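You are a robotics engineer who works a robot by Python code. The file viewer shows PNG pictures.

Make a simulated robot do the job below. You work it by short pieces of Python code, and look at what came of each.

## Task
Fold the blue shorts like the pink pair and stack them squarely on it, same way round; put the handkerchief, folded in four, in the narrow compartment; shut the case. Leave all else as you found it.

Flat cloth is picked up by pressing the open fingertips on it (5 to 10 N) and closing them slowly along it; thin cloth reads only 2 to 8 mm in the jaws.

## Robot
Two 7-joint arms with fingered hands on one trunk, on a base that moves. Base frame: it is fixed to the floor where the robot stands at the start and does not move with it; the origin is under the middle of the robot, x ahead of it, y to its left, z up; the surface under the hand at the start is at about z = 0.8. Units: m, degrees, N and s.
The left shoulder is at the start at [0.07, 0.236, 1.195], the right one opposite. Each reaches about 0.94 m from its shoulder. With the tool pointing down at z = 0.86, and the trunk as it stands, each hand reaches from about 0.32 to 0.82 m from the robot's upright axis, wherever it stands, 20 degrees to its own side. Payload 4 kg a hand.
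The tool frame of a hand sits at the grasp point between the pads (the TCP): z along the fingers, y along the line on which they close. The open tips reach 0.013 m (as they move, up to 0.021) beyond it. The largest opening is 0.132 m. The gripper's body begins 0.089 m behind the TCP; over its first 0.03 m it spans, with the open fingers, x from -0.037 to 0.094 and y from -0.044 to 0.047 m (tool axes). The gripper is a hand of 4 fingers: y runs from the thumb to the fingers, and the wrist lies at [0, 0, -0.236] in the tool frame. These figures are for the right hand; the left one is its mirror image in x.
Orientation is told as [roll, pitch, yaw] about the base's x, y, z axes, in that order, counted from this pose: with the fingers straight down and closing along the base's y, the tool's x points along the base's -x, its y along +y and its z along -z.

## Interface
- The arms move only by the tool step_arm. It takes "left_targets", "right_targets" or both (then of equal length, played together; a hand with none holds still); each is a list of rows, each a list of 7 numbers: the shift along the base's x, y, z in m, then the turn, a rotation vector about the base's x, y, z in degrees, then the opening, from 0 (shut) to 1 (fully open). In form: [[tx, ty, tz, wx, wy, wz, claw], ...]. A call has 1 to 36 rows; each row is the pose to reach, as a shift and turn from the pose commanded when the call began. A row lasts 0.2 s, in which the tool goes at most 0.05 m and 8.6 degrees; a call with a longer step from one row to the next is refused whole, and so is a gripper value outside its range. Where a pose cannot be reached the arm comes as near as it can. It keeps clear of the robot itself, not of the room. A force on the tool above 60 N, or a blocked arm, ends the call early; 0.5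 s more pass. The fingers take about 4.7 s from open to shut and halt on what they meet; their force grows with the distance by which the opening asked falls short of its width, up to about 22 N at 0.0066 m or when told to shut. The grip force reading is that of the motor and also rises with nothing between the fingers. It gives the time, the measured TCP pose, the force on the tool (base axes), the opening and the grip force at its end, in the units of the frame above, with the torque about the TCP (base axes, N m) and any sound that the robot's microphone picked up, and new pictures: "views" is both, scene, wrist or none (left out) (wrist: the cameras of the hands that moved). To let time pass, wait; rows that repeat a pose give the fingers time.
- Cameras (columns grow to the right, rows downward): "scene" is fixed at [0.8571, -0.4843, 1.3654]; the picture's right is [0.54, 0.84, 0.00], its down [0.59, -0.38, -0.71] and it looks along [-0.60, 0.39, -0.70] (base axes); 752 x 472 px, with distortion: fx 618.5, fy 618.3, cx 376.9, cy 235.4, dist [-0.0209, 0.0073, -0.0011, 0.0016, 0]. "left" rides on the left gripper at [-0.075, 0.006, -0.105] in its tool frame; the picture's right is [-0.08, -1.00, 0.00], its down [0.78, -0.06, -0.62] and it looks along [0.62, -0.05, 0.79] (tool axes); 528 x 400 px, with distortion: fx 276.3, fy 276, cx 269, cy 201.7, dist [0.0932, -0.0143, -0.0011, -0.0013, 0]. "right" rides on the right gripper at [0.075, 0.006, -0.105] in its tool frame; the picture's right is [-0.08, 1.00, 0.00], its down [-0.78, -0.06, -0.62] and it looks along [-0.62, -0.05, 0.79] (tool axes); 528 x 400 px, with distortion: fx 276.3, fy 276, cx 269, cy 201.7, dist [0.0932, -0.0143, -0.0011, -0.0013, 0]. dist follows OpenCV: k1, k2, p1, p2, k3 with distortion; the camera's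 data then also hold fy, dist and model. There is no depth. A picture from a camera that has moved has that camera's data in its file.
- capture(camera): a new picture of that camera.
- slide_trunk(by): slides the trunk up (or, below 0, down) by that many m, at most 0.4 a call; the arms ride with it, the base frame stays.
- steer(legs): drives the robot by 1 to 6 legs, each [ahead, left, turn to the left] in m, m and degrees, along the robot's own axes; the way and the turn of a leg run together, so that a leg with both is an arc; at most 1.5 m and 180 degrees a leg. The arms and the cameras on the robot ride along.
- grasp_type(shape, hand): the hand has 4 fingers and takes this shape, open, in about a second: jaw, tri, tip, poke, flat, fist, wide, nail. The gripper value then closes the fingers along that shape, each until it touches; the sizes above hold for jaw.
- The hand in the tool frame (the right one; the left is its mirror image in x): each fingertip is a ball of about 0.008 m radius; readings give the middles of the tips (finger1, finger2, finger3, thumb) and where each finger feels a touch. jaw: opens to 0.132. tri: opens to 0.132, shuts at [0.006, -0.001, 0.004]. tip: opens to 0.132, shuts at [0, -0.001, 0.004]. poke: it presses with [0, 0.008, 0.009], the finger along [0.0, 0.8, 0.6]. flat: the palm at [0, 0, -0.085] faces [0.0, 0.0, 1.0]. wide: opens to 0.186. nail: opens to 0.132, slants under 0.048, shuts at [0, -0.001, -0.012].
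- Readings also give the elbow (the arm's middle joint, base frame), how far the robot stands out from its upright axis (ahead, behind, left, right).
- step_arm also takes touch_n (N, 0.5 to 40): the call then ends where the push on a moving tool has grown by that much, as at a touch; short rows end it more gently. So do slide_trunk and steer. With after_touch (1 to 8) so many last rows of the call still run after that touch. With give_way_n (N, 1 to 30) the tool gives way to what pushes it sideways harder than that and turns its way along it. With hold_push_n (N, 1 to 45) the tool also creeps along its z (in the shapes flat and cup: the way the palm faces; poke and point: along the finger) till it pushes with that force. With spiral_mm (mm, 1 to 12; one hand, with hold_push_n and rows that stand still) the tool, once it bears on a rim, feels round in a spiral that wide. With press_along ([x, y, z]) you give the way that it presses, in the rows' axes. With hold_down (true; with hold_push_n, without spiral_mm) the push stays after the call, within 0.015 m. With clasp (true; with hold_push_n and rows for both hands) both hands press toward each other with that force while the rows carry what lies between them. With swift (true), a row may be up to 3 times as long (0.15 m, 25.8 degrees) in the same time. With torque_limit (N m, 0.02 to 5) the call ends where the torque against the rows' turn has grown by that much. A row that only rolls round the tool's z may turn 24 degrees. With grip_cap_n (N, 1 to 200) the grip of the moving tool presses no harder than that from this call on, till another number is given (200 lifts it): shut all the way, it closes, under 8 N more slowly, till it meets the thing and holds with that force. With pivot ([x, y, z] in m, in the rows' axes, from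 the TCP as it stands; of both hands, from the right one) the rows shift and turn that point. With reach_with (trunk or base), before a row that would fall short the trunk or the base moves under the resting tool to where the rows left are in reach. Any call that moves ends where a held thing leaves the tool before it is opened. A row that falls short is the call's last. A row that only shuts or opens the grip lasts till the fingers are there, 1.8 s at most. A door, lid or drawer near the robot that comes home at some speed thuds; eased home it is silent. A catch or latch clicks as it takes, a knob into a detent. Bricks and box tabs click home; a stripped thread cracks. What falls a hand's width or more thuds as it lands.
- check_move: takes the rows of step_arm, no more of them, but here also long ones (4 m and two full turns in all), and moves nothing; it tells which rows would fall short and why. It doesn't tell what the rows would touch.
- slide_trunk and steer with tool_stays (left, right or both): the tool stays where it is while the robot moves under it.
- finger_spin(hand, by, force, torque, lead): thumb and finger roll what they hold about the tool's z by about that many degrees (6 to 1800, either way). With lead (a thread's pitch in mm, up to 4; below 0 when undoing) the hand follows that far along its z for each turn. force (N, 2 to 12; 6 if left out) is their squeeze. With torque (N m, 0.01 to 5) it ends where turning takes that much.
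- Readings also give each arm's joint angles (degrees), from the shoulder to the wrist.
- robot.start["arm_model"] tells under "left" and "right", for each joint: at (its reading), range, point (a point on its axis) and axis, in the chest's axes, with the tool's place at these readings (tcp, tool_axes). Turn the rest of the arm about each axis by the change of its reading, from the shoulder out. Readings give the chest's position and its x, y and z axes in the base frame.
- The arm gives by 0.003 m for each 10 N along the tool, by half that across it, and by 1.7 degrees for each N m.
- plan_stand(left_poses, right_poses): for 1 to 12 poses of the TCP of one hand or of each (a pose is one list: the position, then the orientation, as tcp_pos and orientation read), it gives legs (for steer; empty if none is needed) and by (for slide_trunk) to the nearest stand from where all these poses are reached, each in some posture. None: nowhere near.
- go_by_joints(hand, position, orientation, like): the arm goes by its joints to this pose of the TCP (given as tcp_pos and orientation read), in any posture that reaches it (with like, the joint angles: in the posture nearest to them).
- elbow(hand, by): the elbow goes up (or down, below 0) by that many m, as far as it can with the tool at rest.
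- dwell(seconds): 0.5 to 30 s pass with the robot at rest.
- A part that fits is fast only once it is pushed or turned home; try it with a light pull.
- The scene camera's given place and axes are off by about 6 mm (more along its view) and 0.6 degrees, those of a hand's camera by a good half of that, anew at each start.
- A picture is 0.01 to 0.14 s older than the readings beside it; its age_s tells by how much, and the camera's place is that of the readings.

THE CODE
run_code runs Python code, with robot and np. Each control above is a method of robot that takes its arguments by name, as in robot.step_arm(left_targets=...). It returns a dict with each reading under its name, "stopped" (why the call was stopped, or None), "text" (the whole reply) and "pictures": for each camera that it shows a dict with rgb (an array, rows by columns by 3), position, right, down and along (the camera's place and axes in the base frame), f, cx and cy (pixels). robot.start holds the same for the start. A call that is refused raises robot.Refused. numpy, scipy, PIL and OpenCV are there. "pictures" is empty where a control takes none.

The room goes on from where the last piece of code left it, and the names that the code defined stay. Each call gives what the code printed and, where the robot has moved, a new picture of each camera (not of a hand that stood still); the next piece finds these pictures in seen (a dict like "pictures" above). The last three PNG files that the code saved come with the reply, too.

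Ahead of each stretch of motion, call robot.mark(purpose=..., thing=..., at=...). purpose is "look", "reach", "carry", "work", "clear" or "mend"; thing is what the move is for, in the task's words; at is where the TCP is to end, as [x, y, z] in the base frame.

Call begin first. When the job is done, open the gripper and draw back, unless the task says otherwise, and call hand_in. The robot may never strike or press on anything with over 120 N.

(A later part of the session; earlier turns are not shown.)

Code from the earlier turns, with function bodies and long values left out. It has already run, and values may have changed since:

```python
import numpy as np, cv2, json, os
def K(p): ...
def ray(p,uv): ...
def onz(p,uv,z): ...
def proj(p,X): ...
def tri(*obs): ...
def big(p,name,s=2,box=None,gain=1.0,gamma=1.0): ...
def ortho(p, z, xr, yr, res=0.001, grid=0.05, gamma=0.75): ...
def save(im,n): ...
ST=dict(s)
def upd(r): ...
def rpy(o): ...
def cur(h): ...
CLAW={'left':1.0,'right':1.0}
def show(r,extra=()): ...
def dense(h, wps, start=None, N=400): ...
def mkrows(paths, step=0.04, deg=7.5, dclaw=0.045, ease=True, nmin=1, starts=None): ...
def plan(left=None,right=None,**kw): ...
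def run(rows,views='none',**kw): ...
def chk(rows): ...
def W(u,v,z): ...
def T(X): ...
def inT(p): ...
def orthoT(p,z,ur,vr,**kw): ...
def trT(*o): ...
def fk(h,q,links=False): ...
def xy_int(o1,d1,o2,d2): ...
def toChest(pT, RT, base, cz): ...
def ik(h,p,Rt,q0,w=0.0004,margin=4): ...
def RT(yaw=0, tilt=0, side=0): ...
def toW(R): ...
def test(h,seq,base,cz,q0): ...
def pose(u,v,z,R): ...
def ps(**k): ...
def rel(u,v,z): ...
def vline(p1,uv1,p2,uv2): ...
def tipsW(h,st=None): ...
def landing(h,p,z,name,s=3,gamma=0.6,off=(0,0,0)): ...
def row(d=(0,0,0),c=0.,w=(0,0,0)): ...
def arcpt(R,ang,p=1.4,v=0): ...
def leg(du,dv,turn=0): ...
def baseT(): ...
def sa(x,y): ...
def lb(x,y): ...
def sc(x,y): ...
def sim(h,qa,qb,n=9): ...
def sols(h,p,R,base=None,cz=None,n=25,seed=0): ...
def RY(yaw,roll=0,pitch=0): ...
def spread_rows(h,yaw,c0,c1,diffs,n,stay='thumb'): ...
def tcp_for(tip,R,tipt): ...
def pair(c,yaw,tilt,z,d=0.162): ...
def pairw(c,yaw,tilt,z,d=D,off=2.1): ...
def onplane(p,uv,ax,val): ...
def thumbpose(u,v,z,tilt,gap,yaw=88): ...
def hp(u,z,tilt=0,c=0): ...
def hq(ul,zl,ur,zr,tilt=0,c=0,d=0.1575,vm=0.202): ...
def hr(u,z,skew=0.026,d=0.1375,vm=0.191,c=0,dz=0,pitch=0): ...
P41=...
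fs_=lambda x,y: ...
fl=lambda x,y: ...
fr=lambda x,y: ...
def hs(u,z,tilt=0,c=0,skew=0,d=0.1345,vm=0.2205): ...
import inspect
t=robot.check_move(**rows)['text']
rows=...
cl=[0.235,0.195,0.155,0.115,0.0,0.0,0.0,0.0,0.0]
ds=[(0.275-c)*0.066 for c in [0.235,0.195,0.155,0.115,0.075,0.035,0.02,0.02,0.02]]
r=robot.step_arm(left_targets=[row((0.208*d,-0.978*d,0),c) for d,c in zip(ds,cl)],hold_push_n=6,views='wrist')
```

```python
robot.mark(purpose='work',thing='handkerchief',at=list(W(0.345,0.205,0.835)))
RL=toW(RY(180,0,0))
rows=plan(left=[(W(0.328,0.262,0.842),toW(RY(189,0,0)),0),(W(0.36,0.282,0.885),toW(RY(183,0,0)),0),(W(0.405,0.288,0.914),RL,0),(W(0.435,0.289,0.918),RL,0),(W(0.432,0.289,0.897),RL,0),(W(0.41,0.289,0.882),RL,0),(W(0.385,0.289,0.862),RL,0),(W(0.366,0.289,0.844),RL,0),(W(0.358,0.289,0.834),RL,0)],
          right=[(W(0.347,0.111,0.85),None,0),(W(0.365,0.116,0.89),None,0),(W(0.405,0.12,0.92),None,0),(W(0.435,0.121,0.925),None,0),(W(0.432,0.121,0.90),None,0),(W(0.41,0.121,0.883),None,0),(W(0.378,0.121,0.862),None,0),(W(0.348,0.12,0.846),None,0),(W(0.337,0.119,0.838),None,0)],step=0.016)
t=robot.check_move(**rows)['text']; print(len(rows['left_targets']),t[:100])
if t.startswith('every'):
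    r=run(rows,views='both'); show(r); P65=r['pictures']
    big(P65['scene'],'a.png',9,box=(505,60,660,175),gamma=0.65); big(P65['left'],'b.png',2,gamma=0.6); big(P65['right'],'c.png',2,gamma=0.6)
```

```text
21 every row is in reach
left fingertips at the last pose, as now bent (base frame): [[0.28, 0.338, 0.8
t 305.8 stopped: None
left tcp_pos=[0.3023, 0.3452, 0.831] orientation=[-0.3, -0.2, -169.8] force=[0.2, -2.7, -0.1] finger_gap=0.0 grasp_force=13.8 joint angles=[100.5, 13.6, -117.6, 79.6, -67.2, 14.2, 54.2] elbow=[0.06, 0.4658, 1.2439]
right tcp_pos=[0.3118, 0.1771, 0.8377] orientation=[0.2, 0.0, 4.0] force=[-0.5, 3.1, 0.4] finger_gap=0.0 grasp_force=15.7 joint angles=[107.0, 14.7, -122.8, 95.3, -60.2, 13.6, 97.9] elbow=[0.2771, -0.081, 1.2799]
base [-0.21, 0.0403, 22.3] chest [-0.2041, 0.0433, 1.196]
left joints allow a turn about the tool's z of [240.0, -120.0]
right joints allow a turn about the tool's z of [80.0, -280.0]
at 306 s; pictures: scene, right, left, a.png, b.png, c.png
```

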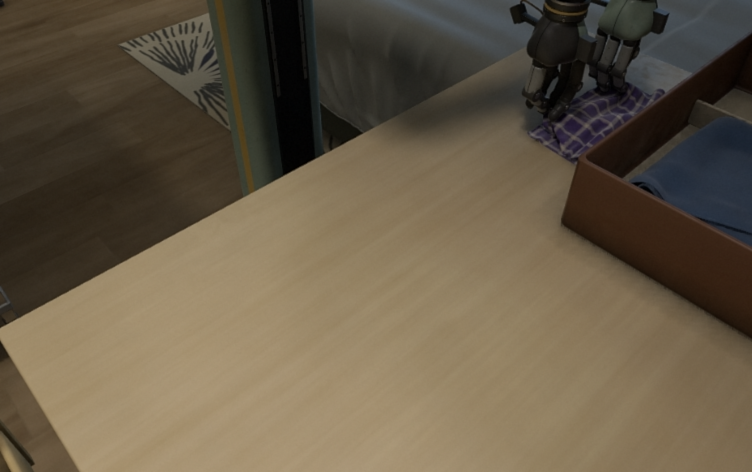

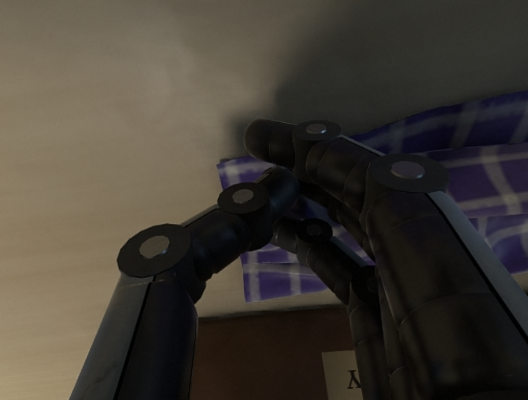

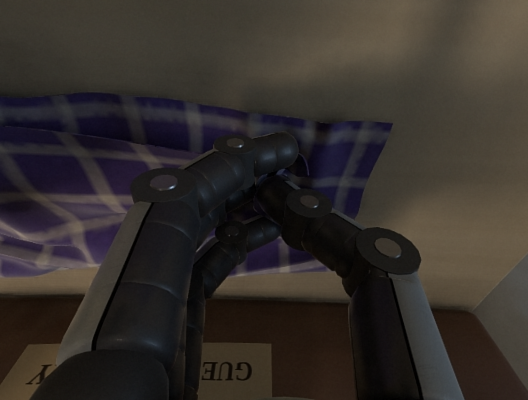

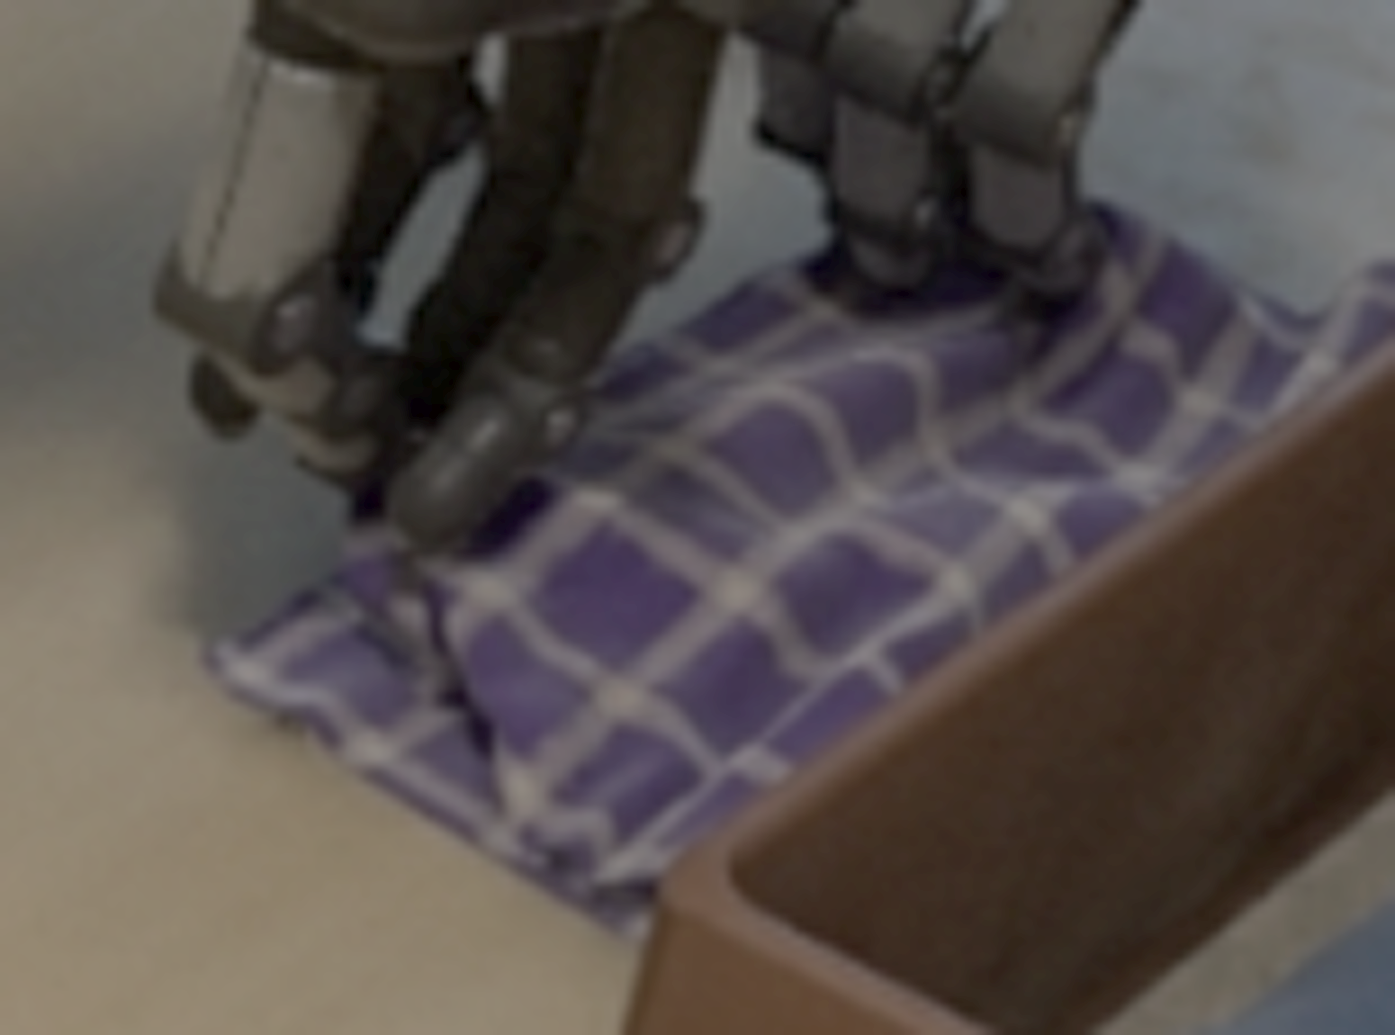

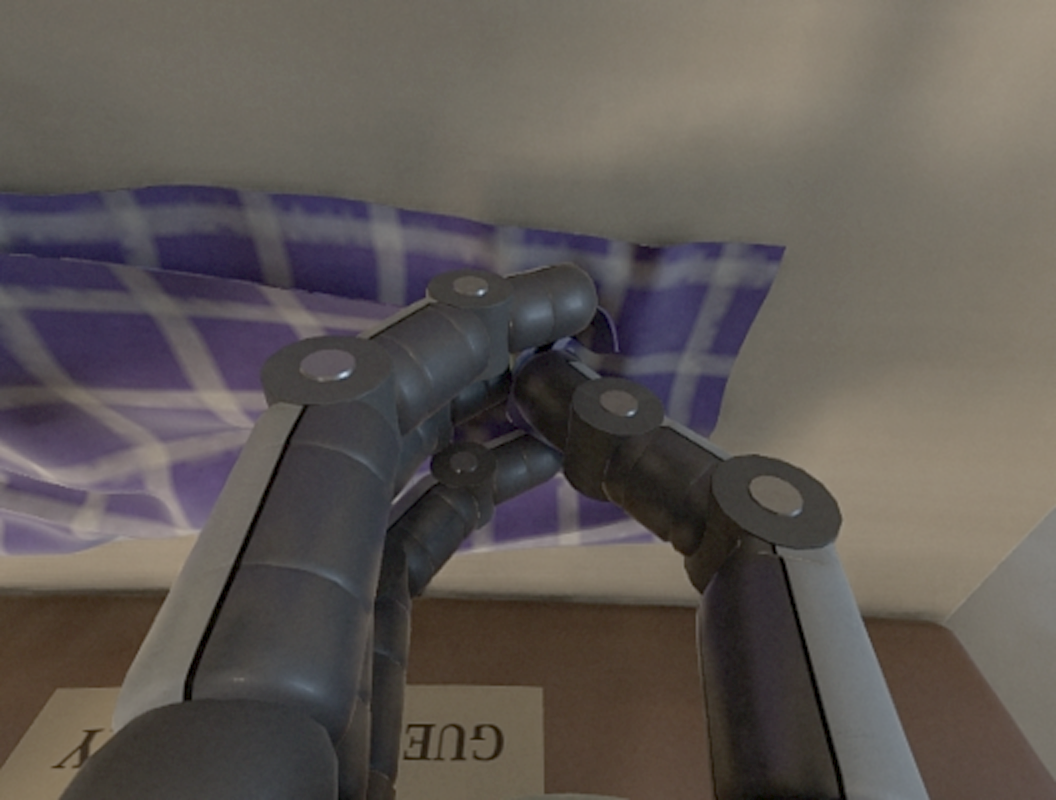

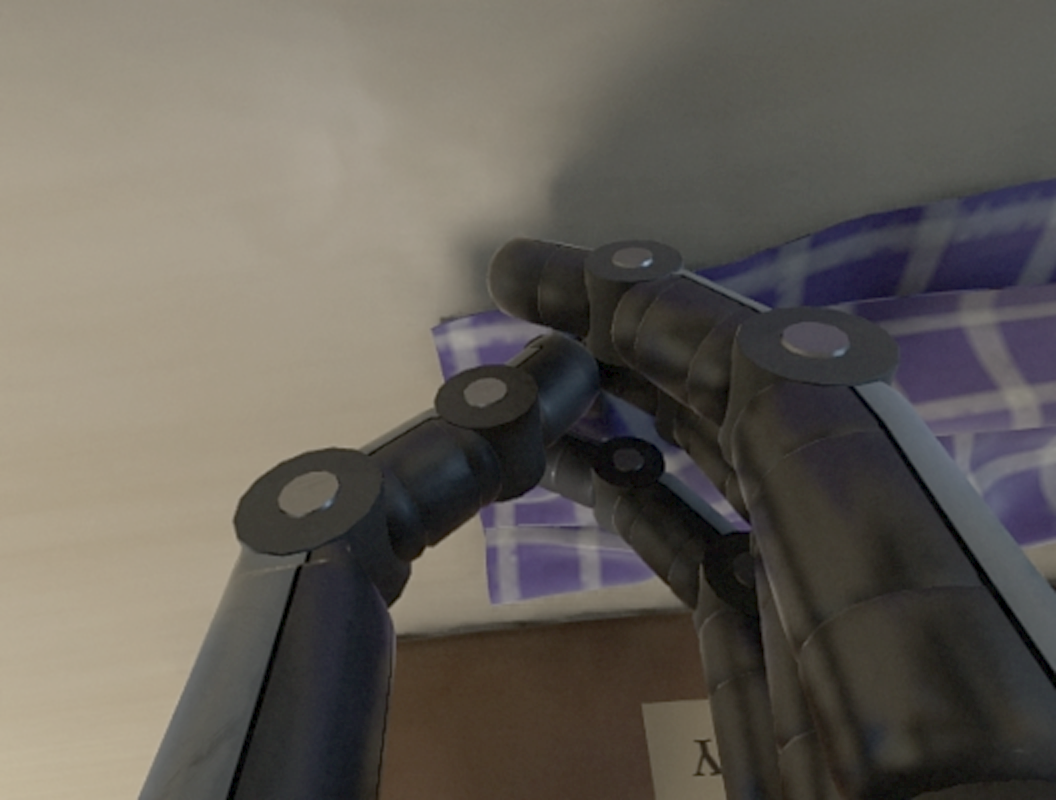

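```python
print('R',T(onz(P65['right'],(432/2,328/2),0.806)),'L',T(onz(P65['left'],(785/2,247/2),0.806)))
print('mid bottom',T(onz(P65['left'],(260/2,192/2),0.806)),'mid top',T(onz(P65['left'],(120/2,265/2),0.826)),T(onz(P65['left'],(250/2,287/2),0.826)))
for uv in ((120,195),(255,195),(385,207),(508,228),(622,240),(737,243)): print('bottom stripe',T(onz(P65['left'],(uv[0]/2,uv[1]/2),0.806)))
print('fold R',T(onz(P65['right'],(490/2,603/2),0.812)),'fold L',T(onz(P65['left'],(600/2,545/2),0.812)))
```

```text
R [0.33725253 0.0902851  0.806     ] L [0.33186779 0.34426332 0.806     ]
mid bottom [0.32884679 0.2230235  0.806     ] mid top [0.3392674  0.20165299 0.826     ] [0.34169044 0.22527045 0.826     ]
bottom stripe [0.33276791 0.19348613 0.806     ]
bottom stripe [0.32961917 0.22179234 0.806     ]
bottom stripe [0.32940729 0.24986444 0.806     ]
bottom stripe [0.3317617  0.27799307 0.806     ]
bottom stripe [0.33258921 0.30528752 0.806     ]
bottom stripe [0.33155872 0.33269113 0.806     ]
fold R [0.4645944  0.07691906 0.812     ] fold L [0.43999309 0.31539414 0.812     ]
at 306 s; pictures: none, as the robot has not moved
```

```python
robot.mark(purpose='work',thing='handkerchief',at=list(W(0.345,0.213,0.818)))
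rows=plan(left=[(W(0.35,0.296,0.828),None,0),(W(0.348,0.297,0.819),None,0)],right=[(W(0.341,0.129,0.83),None,0),(W(0.342,0.130,0.821),None,0)],step=0.012); r=run(rows)
cl=[0,0,0.1,0.14,0.18,0.22,0.26,0.30,0.30]
dv=[0,0,0.002,0.006,0.010,0.013,0.016,0.019,0.019]
r=robot.step_arm(left_targets=[row((0,d,-0.002),c) for d,c in zip(dv,cl)],right_targets=[row((0,-d,-0.002),c) for d,c in zip(dv,cl)],hold_push_n=3,views='both'); upd(r); CLAW['left']=CLAW['right']=0.30; show(r)
P66=r['pictures']
big(P66['scene'],'a.png',9,box=(505,60,660,175),gamma=0.65); big(P66['left'],'b.png',2,gamma=0.6); big(P66['right'],'c.png',2,gamma=0.6)
```

```text
t 309.4 stopped: None
left tcp_pos=[0.2875, 0.3727, 0.8173] orientation=[-0.2, -0.2, -169.8] force=[0.6, -0.2, 0.1] finger_gap=0.0387 grasp_force=0.1 joint angles=[99.6, 18.0, -118.4, 82.2, -66.1, 12.3, 52.4] elbow=[0.047, 0.489, 1.238]
right tcp_pos=[0.317, 0.1675, 0.8194] orientation=[0.1, 0.1, 4.0] force=[-0.5, 0.6, 0.5] finger_gap=0.0381 grasp_force=0.1 joint angles=[104.9, 15.7, -123.7, 94.7, -59.3, 11.8, 96.3] elbow=[0.2808, -0.0862, 1.2671]
base [-0.21, 0.0404, 22.3] chest [-0.2042, 0.0434, 1.196]
left joints allow a turn about the tool's z of [240.0, -130.0]
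right joints allow a turn about the tool's z of [80.0, -280.0]
at 309 s; pictures: scene, right, left, a.png, b.png, c.png
```

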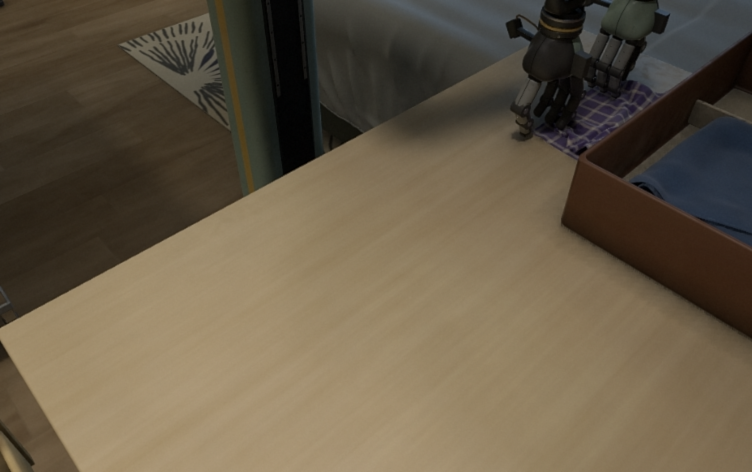

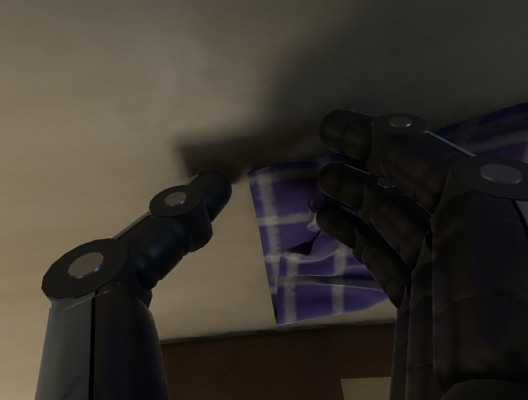

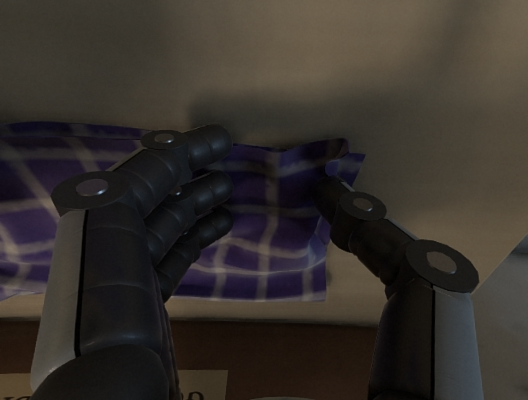

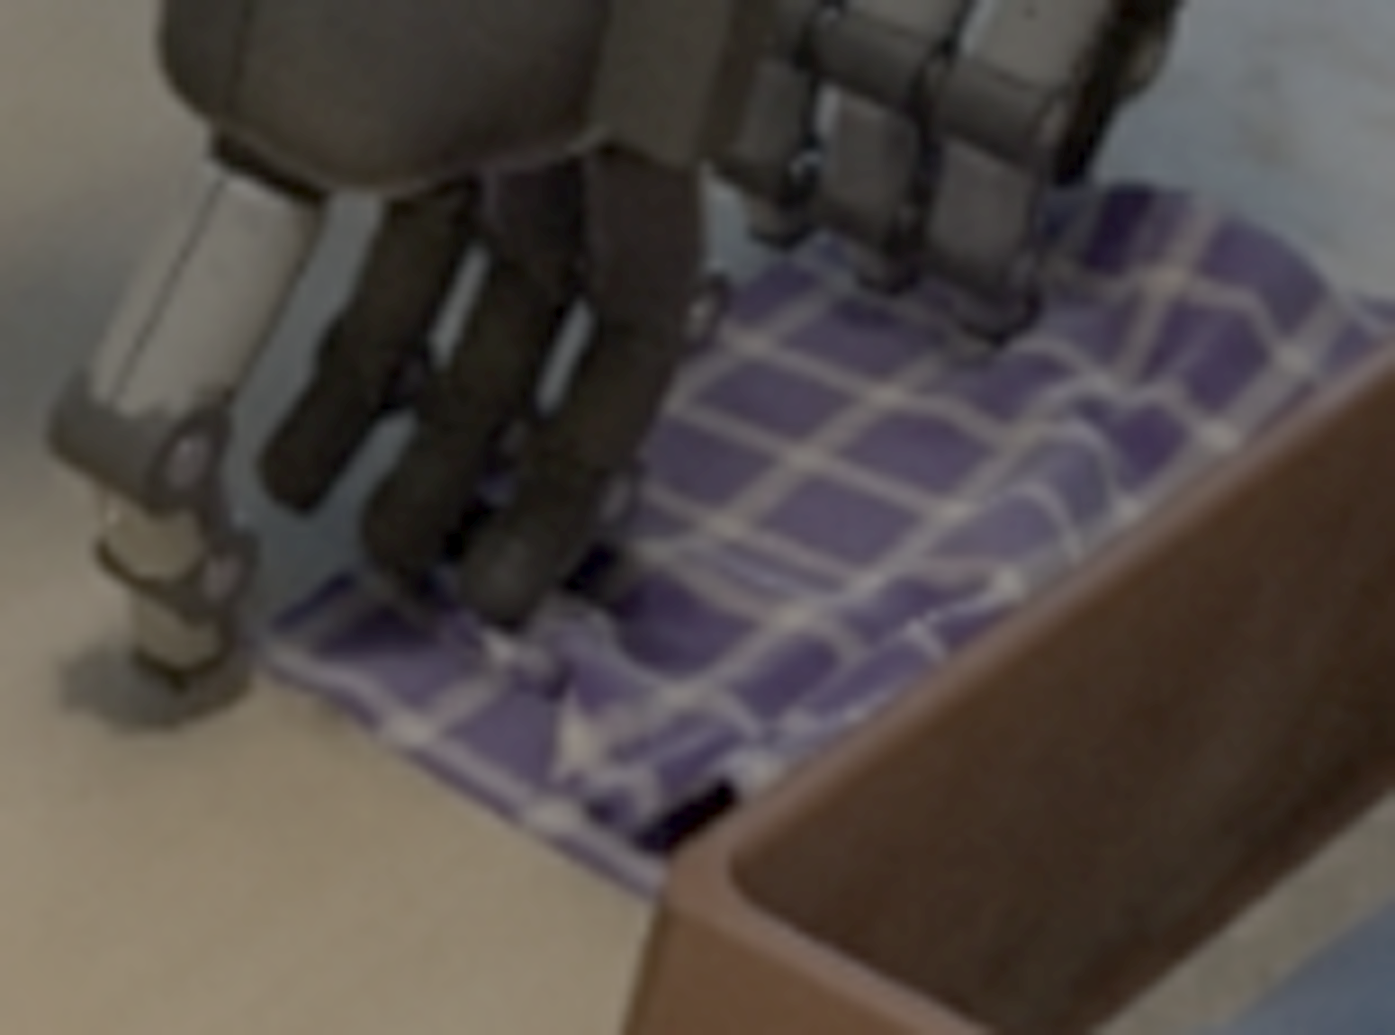

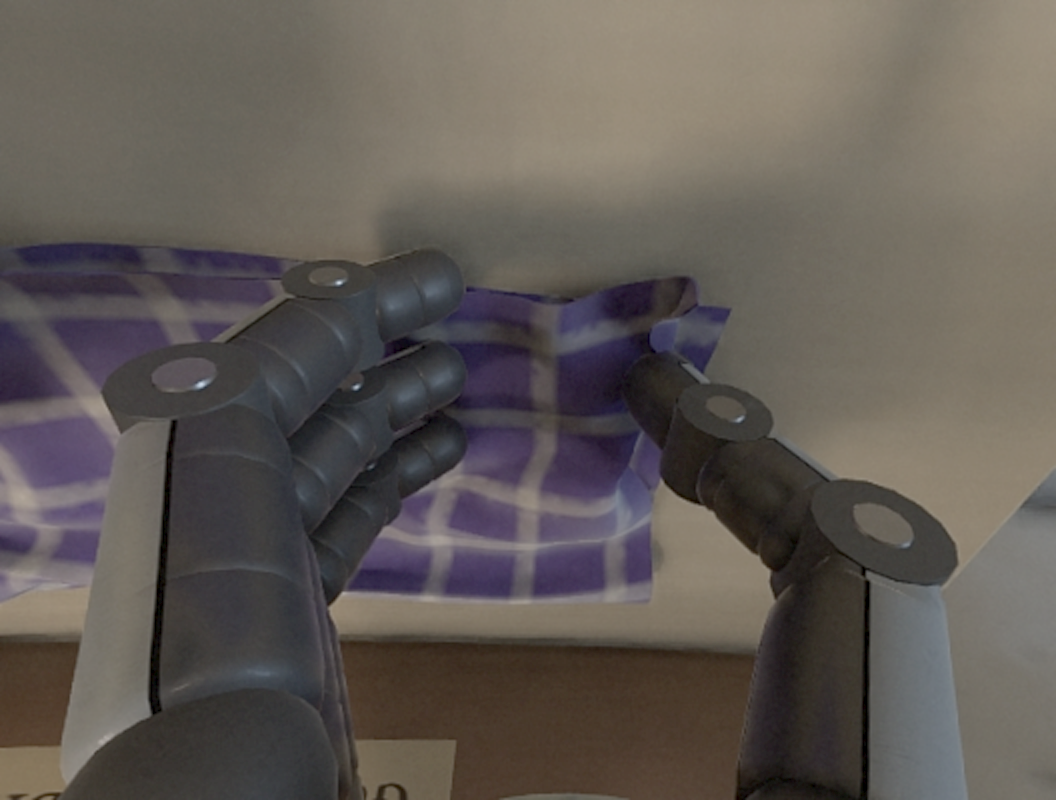

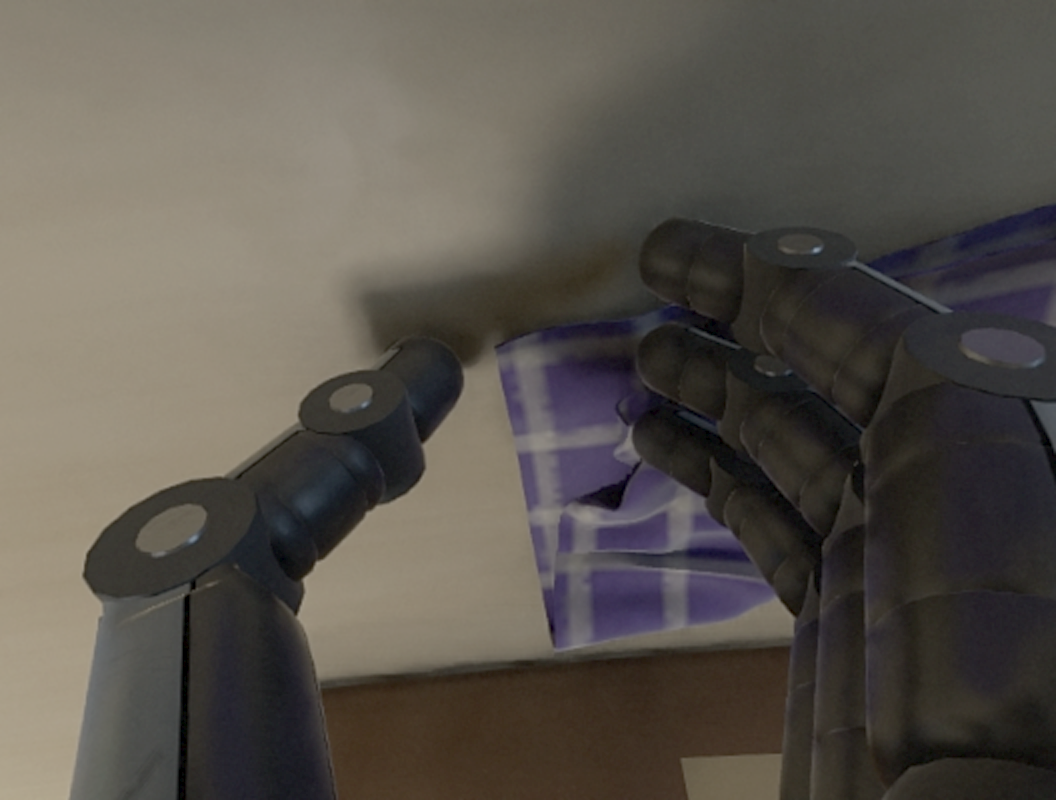

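```python
robot.mark(purpose='clear',thing='handkerchief',at=list(W(0.35,0.12,0.87)))
pl=T(cur('left')[0]); pr=T(cur('right')[0])
rows=plan(left=[(W(pl[0],pl[1],0.842),None,0.30),(W(0.36,0.335,0.885),None,0.34)],right=[(W(pr[0],pr[1],0.842),None,0.30),(W(0.36,0.122,0.865),None,0.34)],step=0.02)
print(robot.check_move(**rows)['text'][:60])
r=run(rows,views='both'); show(r); P67=r['pictures']
big(P67['scene'],'a.png',9,box=(505,60,670,175),gamma=0.65); big(P67['left'],'b.png',2,gamma=0.6); big(P67['right'],'c.png',5,box=(180,90,430,320),gamma=0.5)
```

```text
every row is in reach
left fingertips at the last pose, as n
t 310.9 stopped: None
left tcp_pos=[0.2967, 0.3925, 0.8851] orientation=[-0.1, -0.2, -169.8] force=[0.3, -0.2, -0.4] finger_gap=0.0445 grasp_force=0.1 joint angles=[105.7, 19.5, -116.2, 81.1, -71.6, 17.7, 48.9] elbow=[0.0352, 0.493, 1.2741]
right tcp_pos=[0.3329, 0.1832, 0.8652] orientation=[0.2, 0.1, 4.0] force=[-0.7, 0.4, 0.4] finger_gap=0.0441 grasp_force=0.0 joint angles=[108.6, 14.5, -121.3, 91.0, -63.0, 17.3, 94.2] elbow=[0.2739, -0.08, 1.29]
base [-0.21, 0.0403, 22.3] chest [-0.2043, 0.0435, 1.1959]
left joints allow a turn about the tool's z of [230.0, -130.0]
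right joints allow a turn about the tool's z of [80.0, -280.0]
at 311 s; pictures: scene, right, left, a.png, b.png, c.png
```

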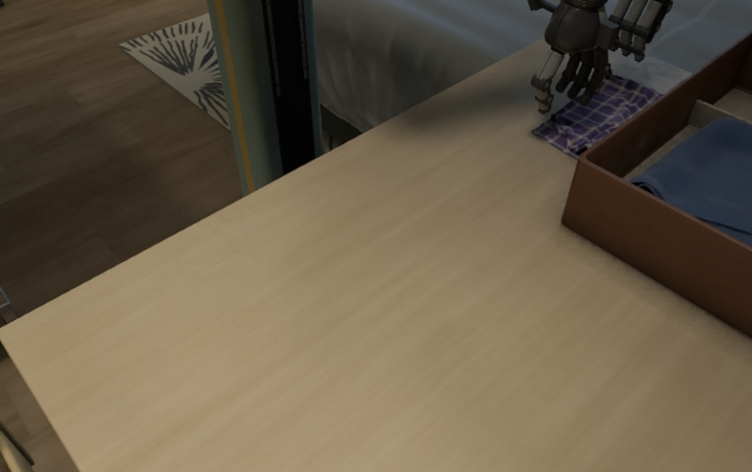

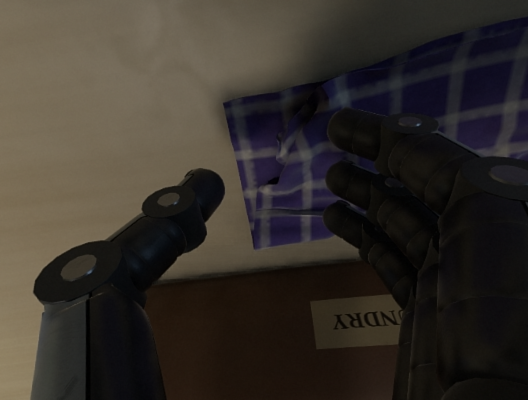

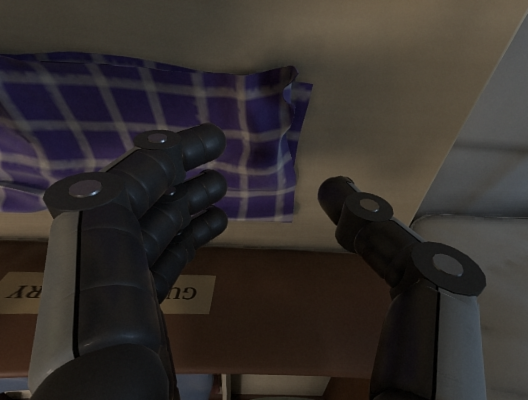

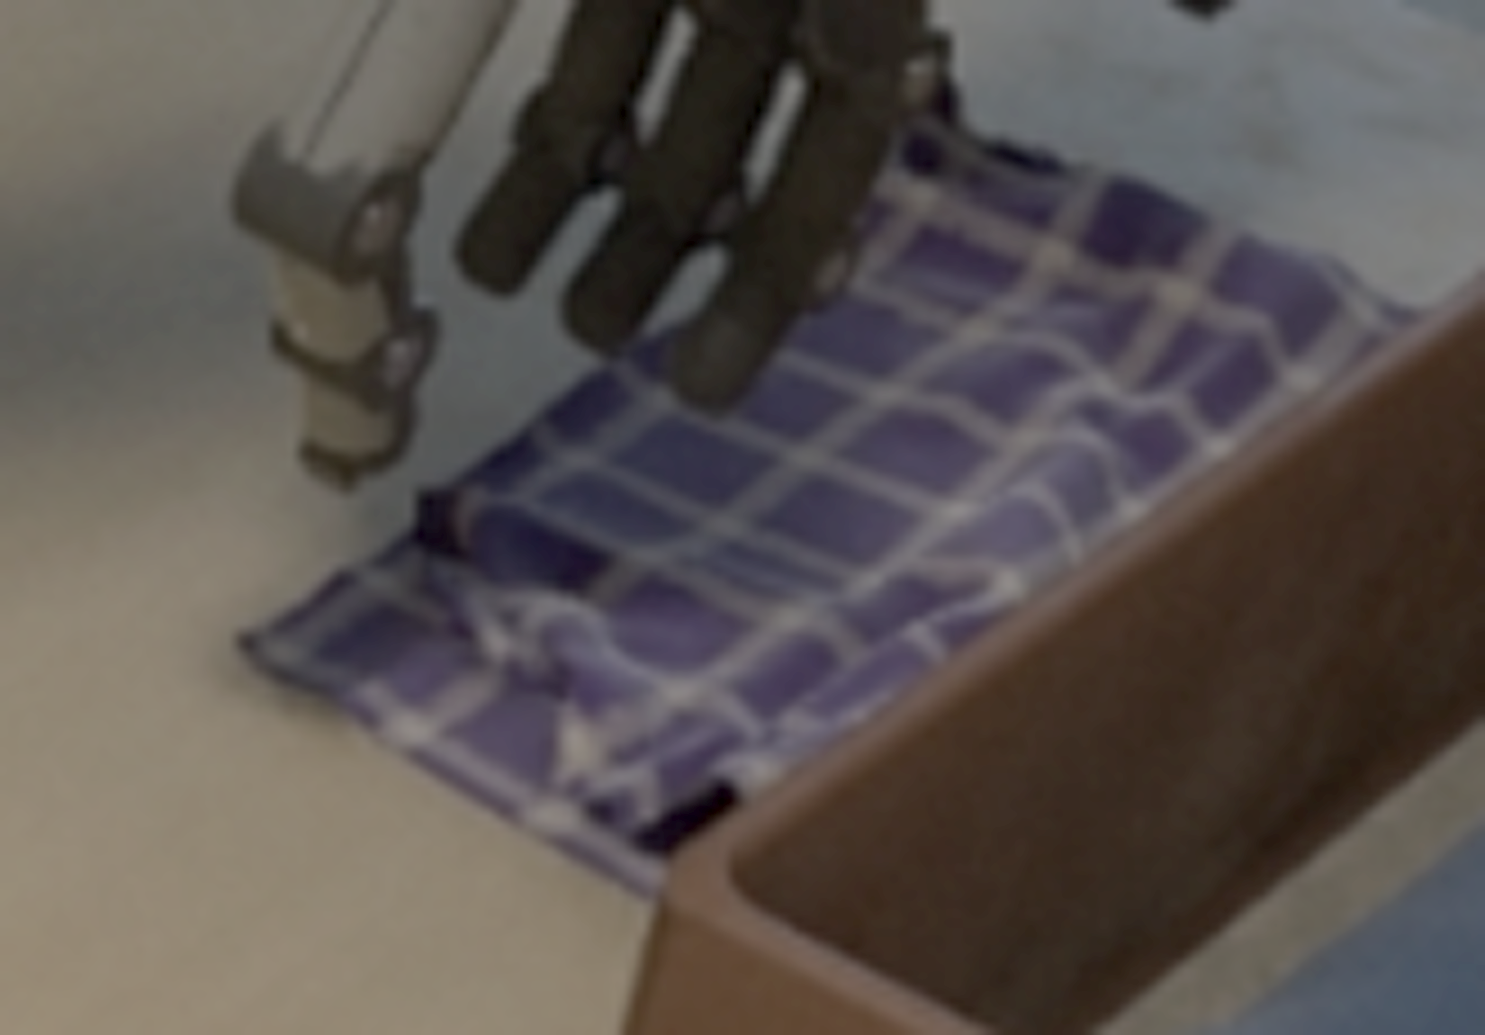

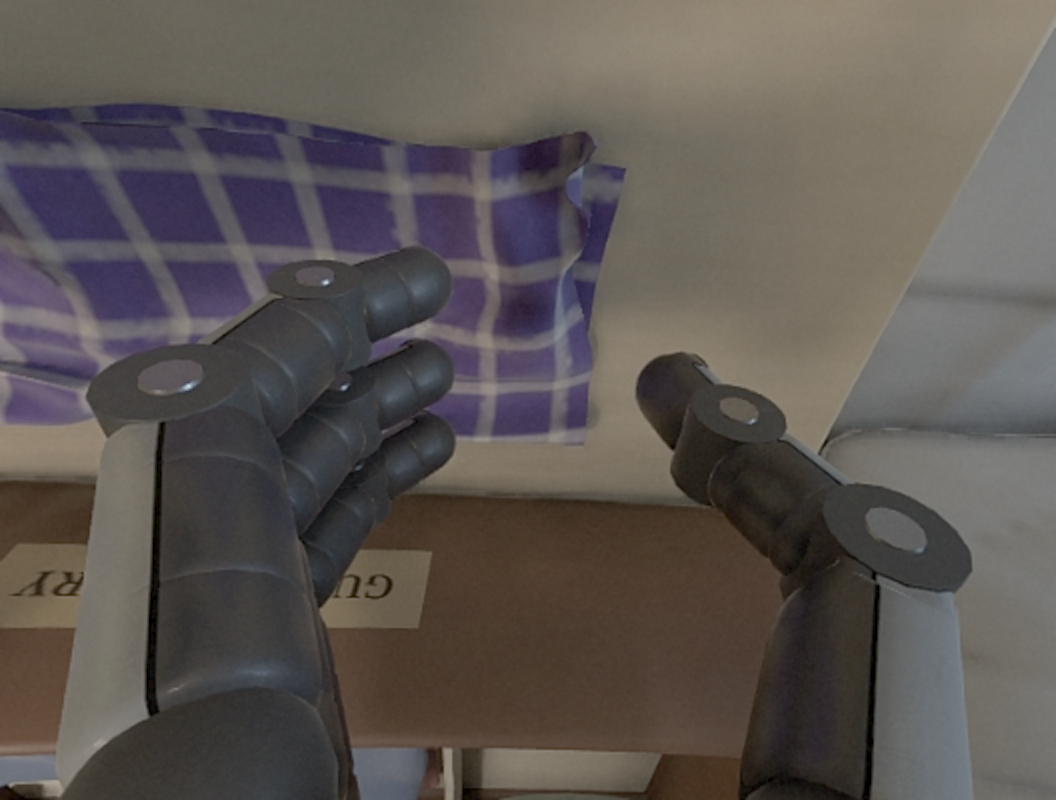

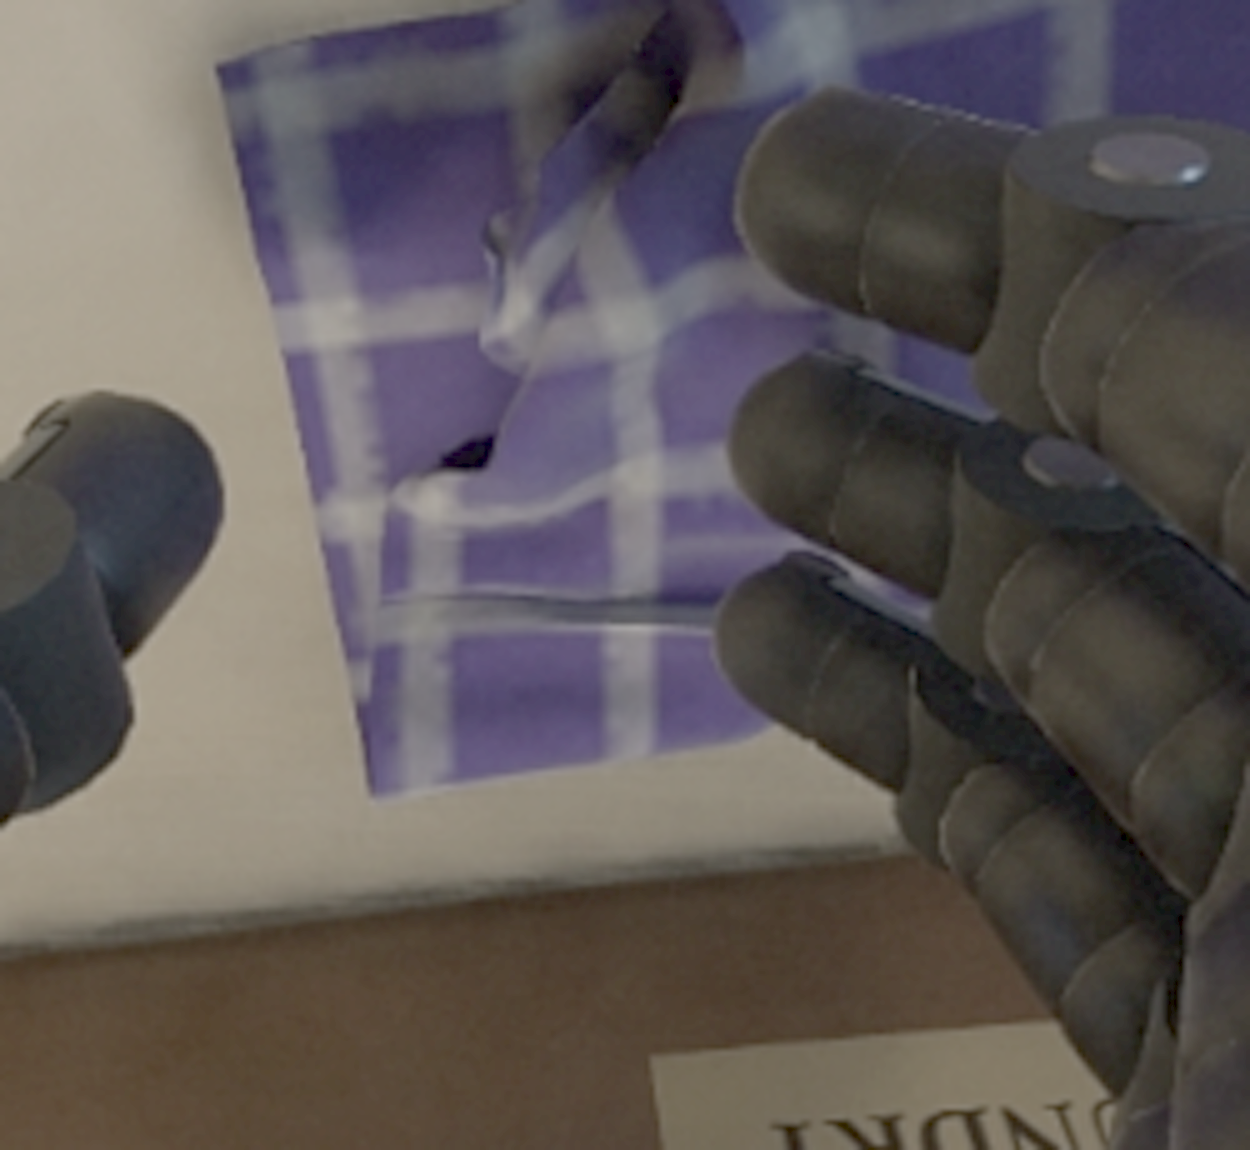

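```python
save(orthoT(P67['right'],0.810,(0.29,0.49),(0.05,0.27),res=0.0002,gamma=0.5),'a.png')
save(orthoT(P67['left'],0.810,(0.29,0.49),(0.13,0.38),res=0.00025,gamma=0.5),'b.png')
save(orthoT(P67['scene'],0.812,(0.29,0.49),(0.05,0.38),res=0.0003,gamma=0.6),'c.png')
```

```text
at 311 s; pictures: a.png, b.png, c.png
```

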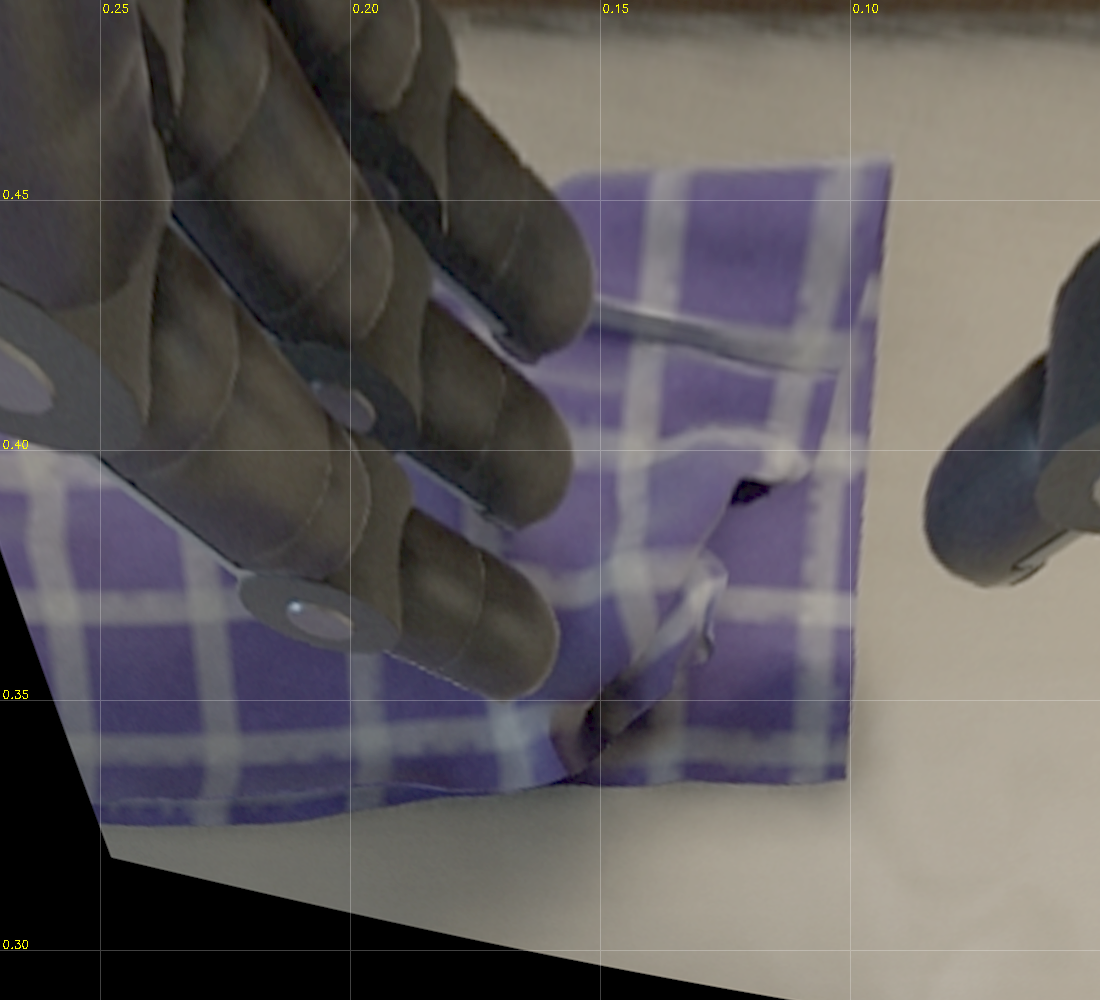

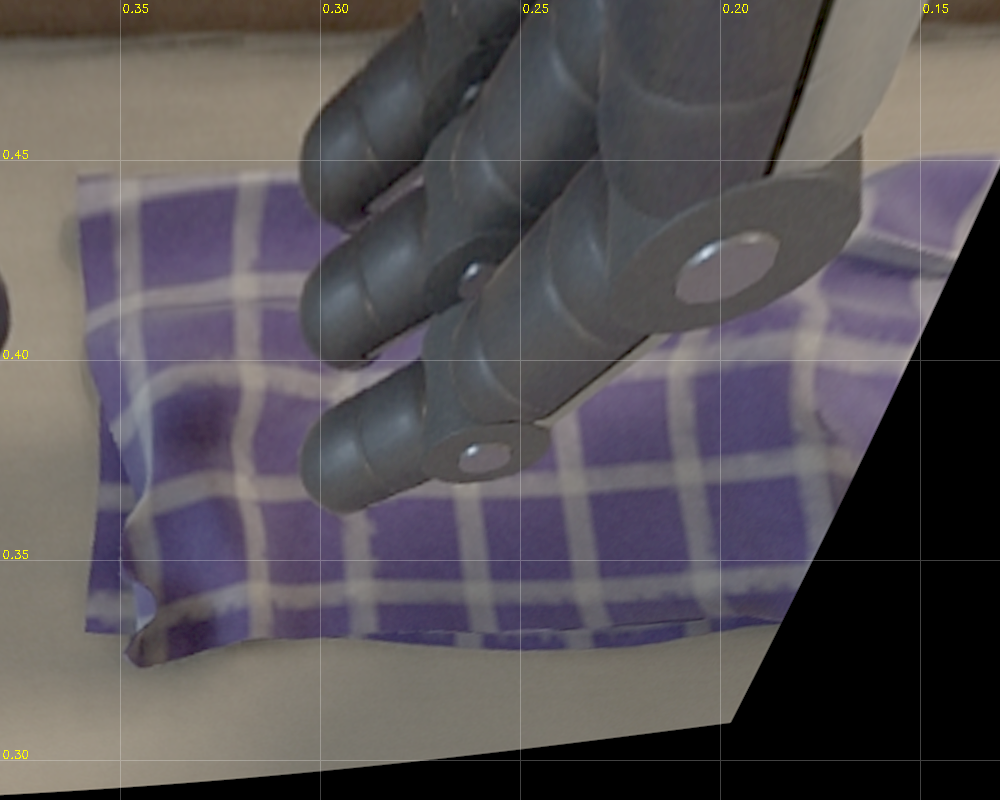

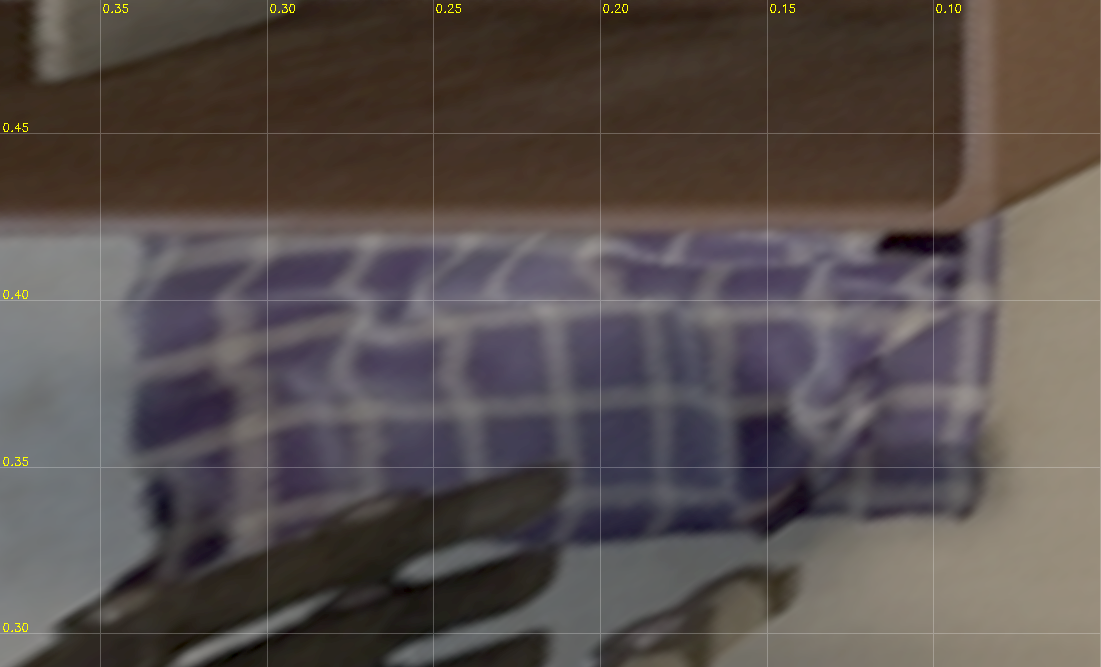

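```python
big(P41['left'],'a.png',2,gamma=0.6)
# which stored pictures see the lid's top / near edge?
pts={'hinge_near':W(0.483,0.467,0.92),'mid_near':W(0.483,0.467,1.15),'top_near':W(0.483,0.467,1.39),'top_mid':W(0.66,0.467,1.39)}
import re
for k in sorted([k for k in globals() if re.fullmatch(r'P\d+[a-z]?',k)],key=lambda s:int(re.findall(r'\d+',s)[0])):
    d=globals()[k]
    if not isinstance(d,dict): continue
    for c,p in d.items():
        if not isinstance(p,dict) or 'rgb' not in p: continue
        H,Wd=p['rgb'].shape[:2]; out=[]
        for n,X in pts.items():
            dd=X-np.array(p['position']); z=dd@np.array(p['along'])
            if z<0.05: continue
            x=p['f']*dd@np.array(p['right'])/z+p['cx']; y=p['f']*dd@np.array(p['down'])/z+p['cy']
            if 0<x<Wd and 0<y<H: out.append(n)
        if len(out)>1 or (out and out[0]!='hinge_near'): print(k,c,out)
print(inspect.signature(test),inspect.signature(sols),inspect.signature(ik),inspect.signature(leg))
```

```text
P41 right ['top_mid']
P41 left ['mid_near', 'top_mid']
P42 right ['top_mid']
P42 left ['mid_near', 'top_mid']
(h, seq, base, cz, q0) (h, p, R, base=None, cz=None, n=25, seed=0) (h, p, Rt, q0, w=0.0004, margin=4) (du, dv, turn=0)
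at 311 s; pictures: a.png
```

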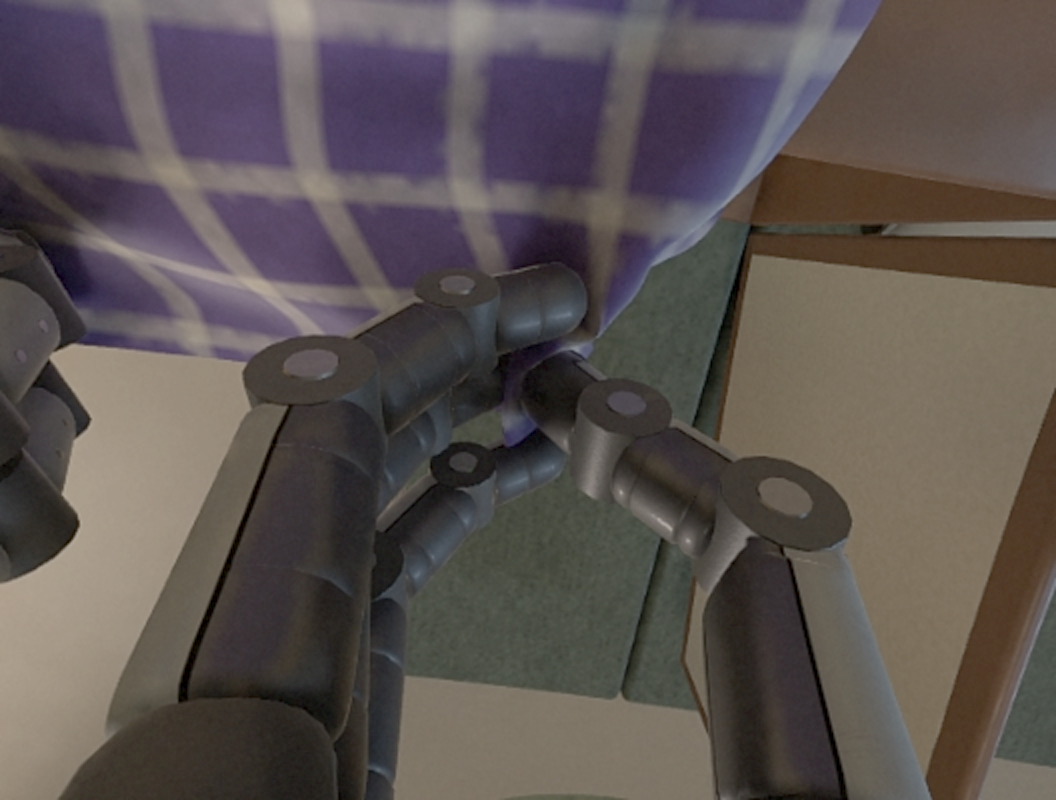

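```python
p=P41['left']; print('cam',T(np.array(p['position'])))
def onu(p,uv,u):
    o=np.array(p['position']); X1=onz(p,uv,o[2]-1); X2=onz(p,uv,o[2]+1)
    d=ray(p,uv); d=d[1] if isinstance(d,tuple) else d
    oT=T(o); dT=T(d); t=(u-oT[0])/dT[0]; return oT+t*dT
for nm,uv,u in (('far bottom',(750,228),0.838),('far top',(682,660),0.838),('near lining',(932,790),0.50),('near lining',(1054,405),0.50),('near outer',(987,795),0.483),('near outer',(1054,565),0.483)):
    print(nm,onu(p,(uv[0]/2,uv[1]/2),u).round(3))
qL=np.array(ST['left_joint angles']); qR=np.array(ST['right_joint angles'])
from scipy.spatial.transform import Rotation as Rot
def Rlid(a,yaw0,pitch=90,yawz=0):
    # a: lid angle from closed (deg); hand pointing +u, closing along lid normal
    R0=Rot.from_euler('z',yawz,degrees=True)*Rot.from_euler('y',-pitch,degrees=True)*Rot.from_euler('z',yaw0,degrees=True)
    return Rot.from_euler('x',90-a,degrees=True)*R0
def Plid(a,r,u=0.495): return np.array([u,0.467-r*np.cos(np.radians(a)),0.918+r*np.sin(np.radians(a))])
print(Rlid(90,180).apply([0,0,-1]), RY(180,0,70).apply([0,0,-1]))
print(test('left',[(Plid(a,0.3),Rlid(a,180)) for a in (100,75,50,25,3)],(0.08,0.03,35),1.195,qL))
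```

```text
cam [0.28547725 0.24901042 0.9508    ]
far bottom [0.838 0.467 0.92 ]
far top [0.838 0.532 1.422]
near lining [0.5   0.501 1.188]
near lining [0.5   0.472 0.986]
near outer [0.483 0.506 1.167]
near outer [0.483 0.484 1.047]
[ 1.00000000e+00  0.00000000e+00 -2.22044605e-16] [ 9.39692621e-01 -1.15079156e-16 -3.42020143e-01]
left [0.5  0.52 1.21] err 0.000 0.0 [ 104.   75. -102.  129.   -0.  -18.   14.] elbow [0.18 0.57 1.22]
left [0.5  0.39 1.21] err 0.010 1.6 [ 137.   53. -143.  140.   22.  -40.   -5.] elbow [0.24 0.5  1.34]
left [0.5  0.27 1.15] err 0.029 2.6 [  99.   25. -131.  140.   80.  -59.  -92.] elbow [0.39 0.36 1.23]
left [0.5  0.2  1.04] err 0.000 0.0 [  43.   18. -102.  137.   80.  -42. -164.] elbow [0.29 0.32 0.94]
left [0.5  0.17 0.93] err 0.002 1.1 [  43.   17. -116.  121.   80.  -30. -168.] elbow [0.29 0.31 0.94]
[  42.58468624   17.32168769 -116.07346584  121.18270841   80.
  -29.84941539 -168.        ]
at 311 s; pictures: none, as the robot has not moved
```

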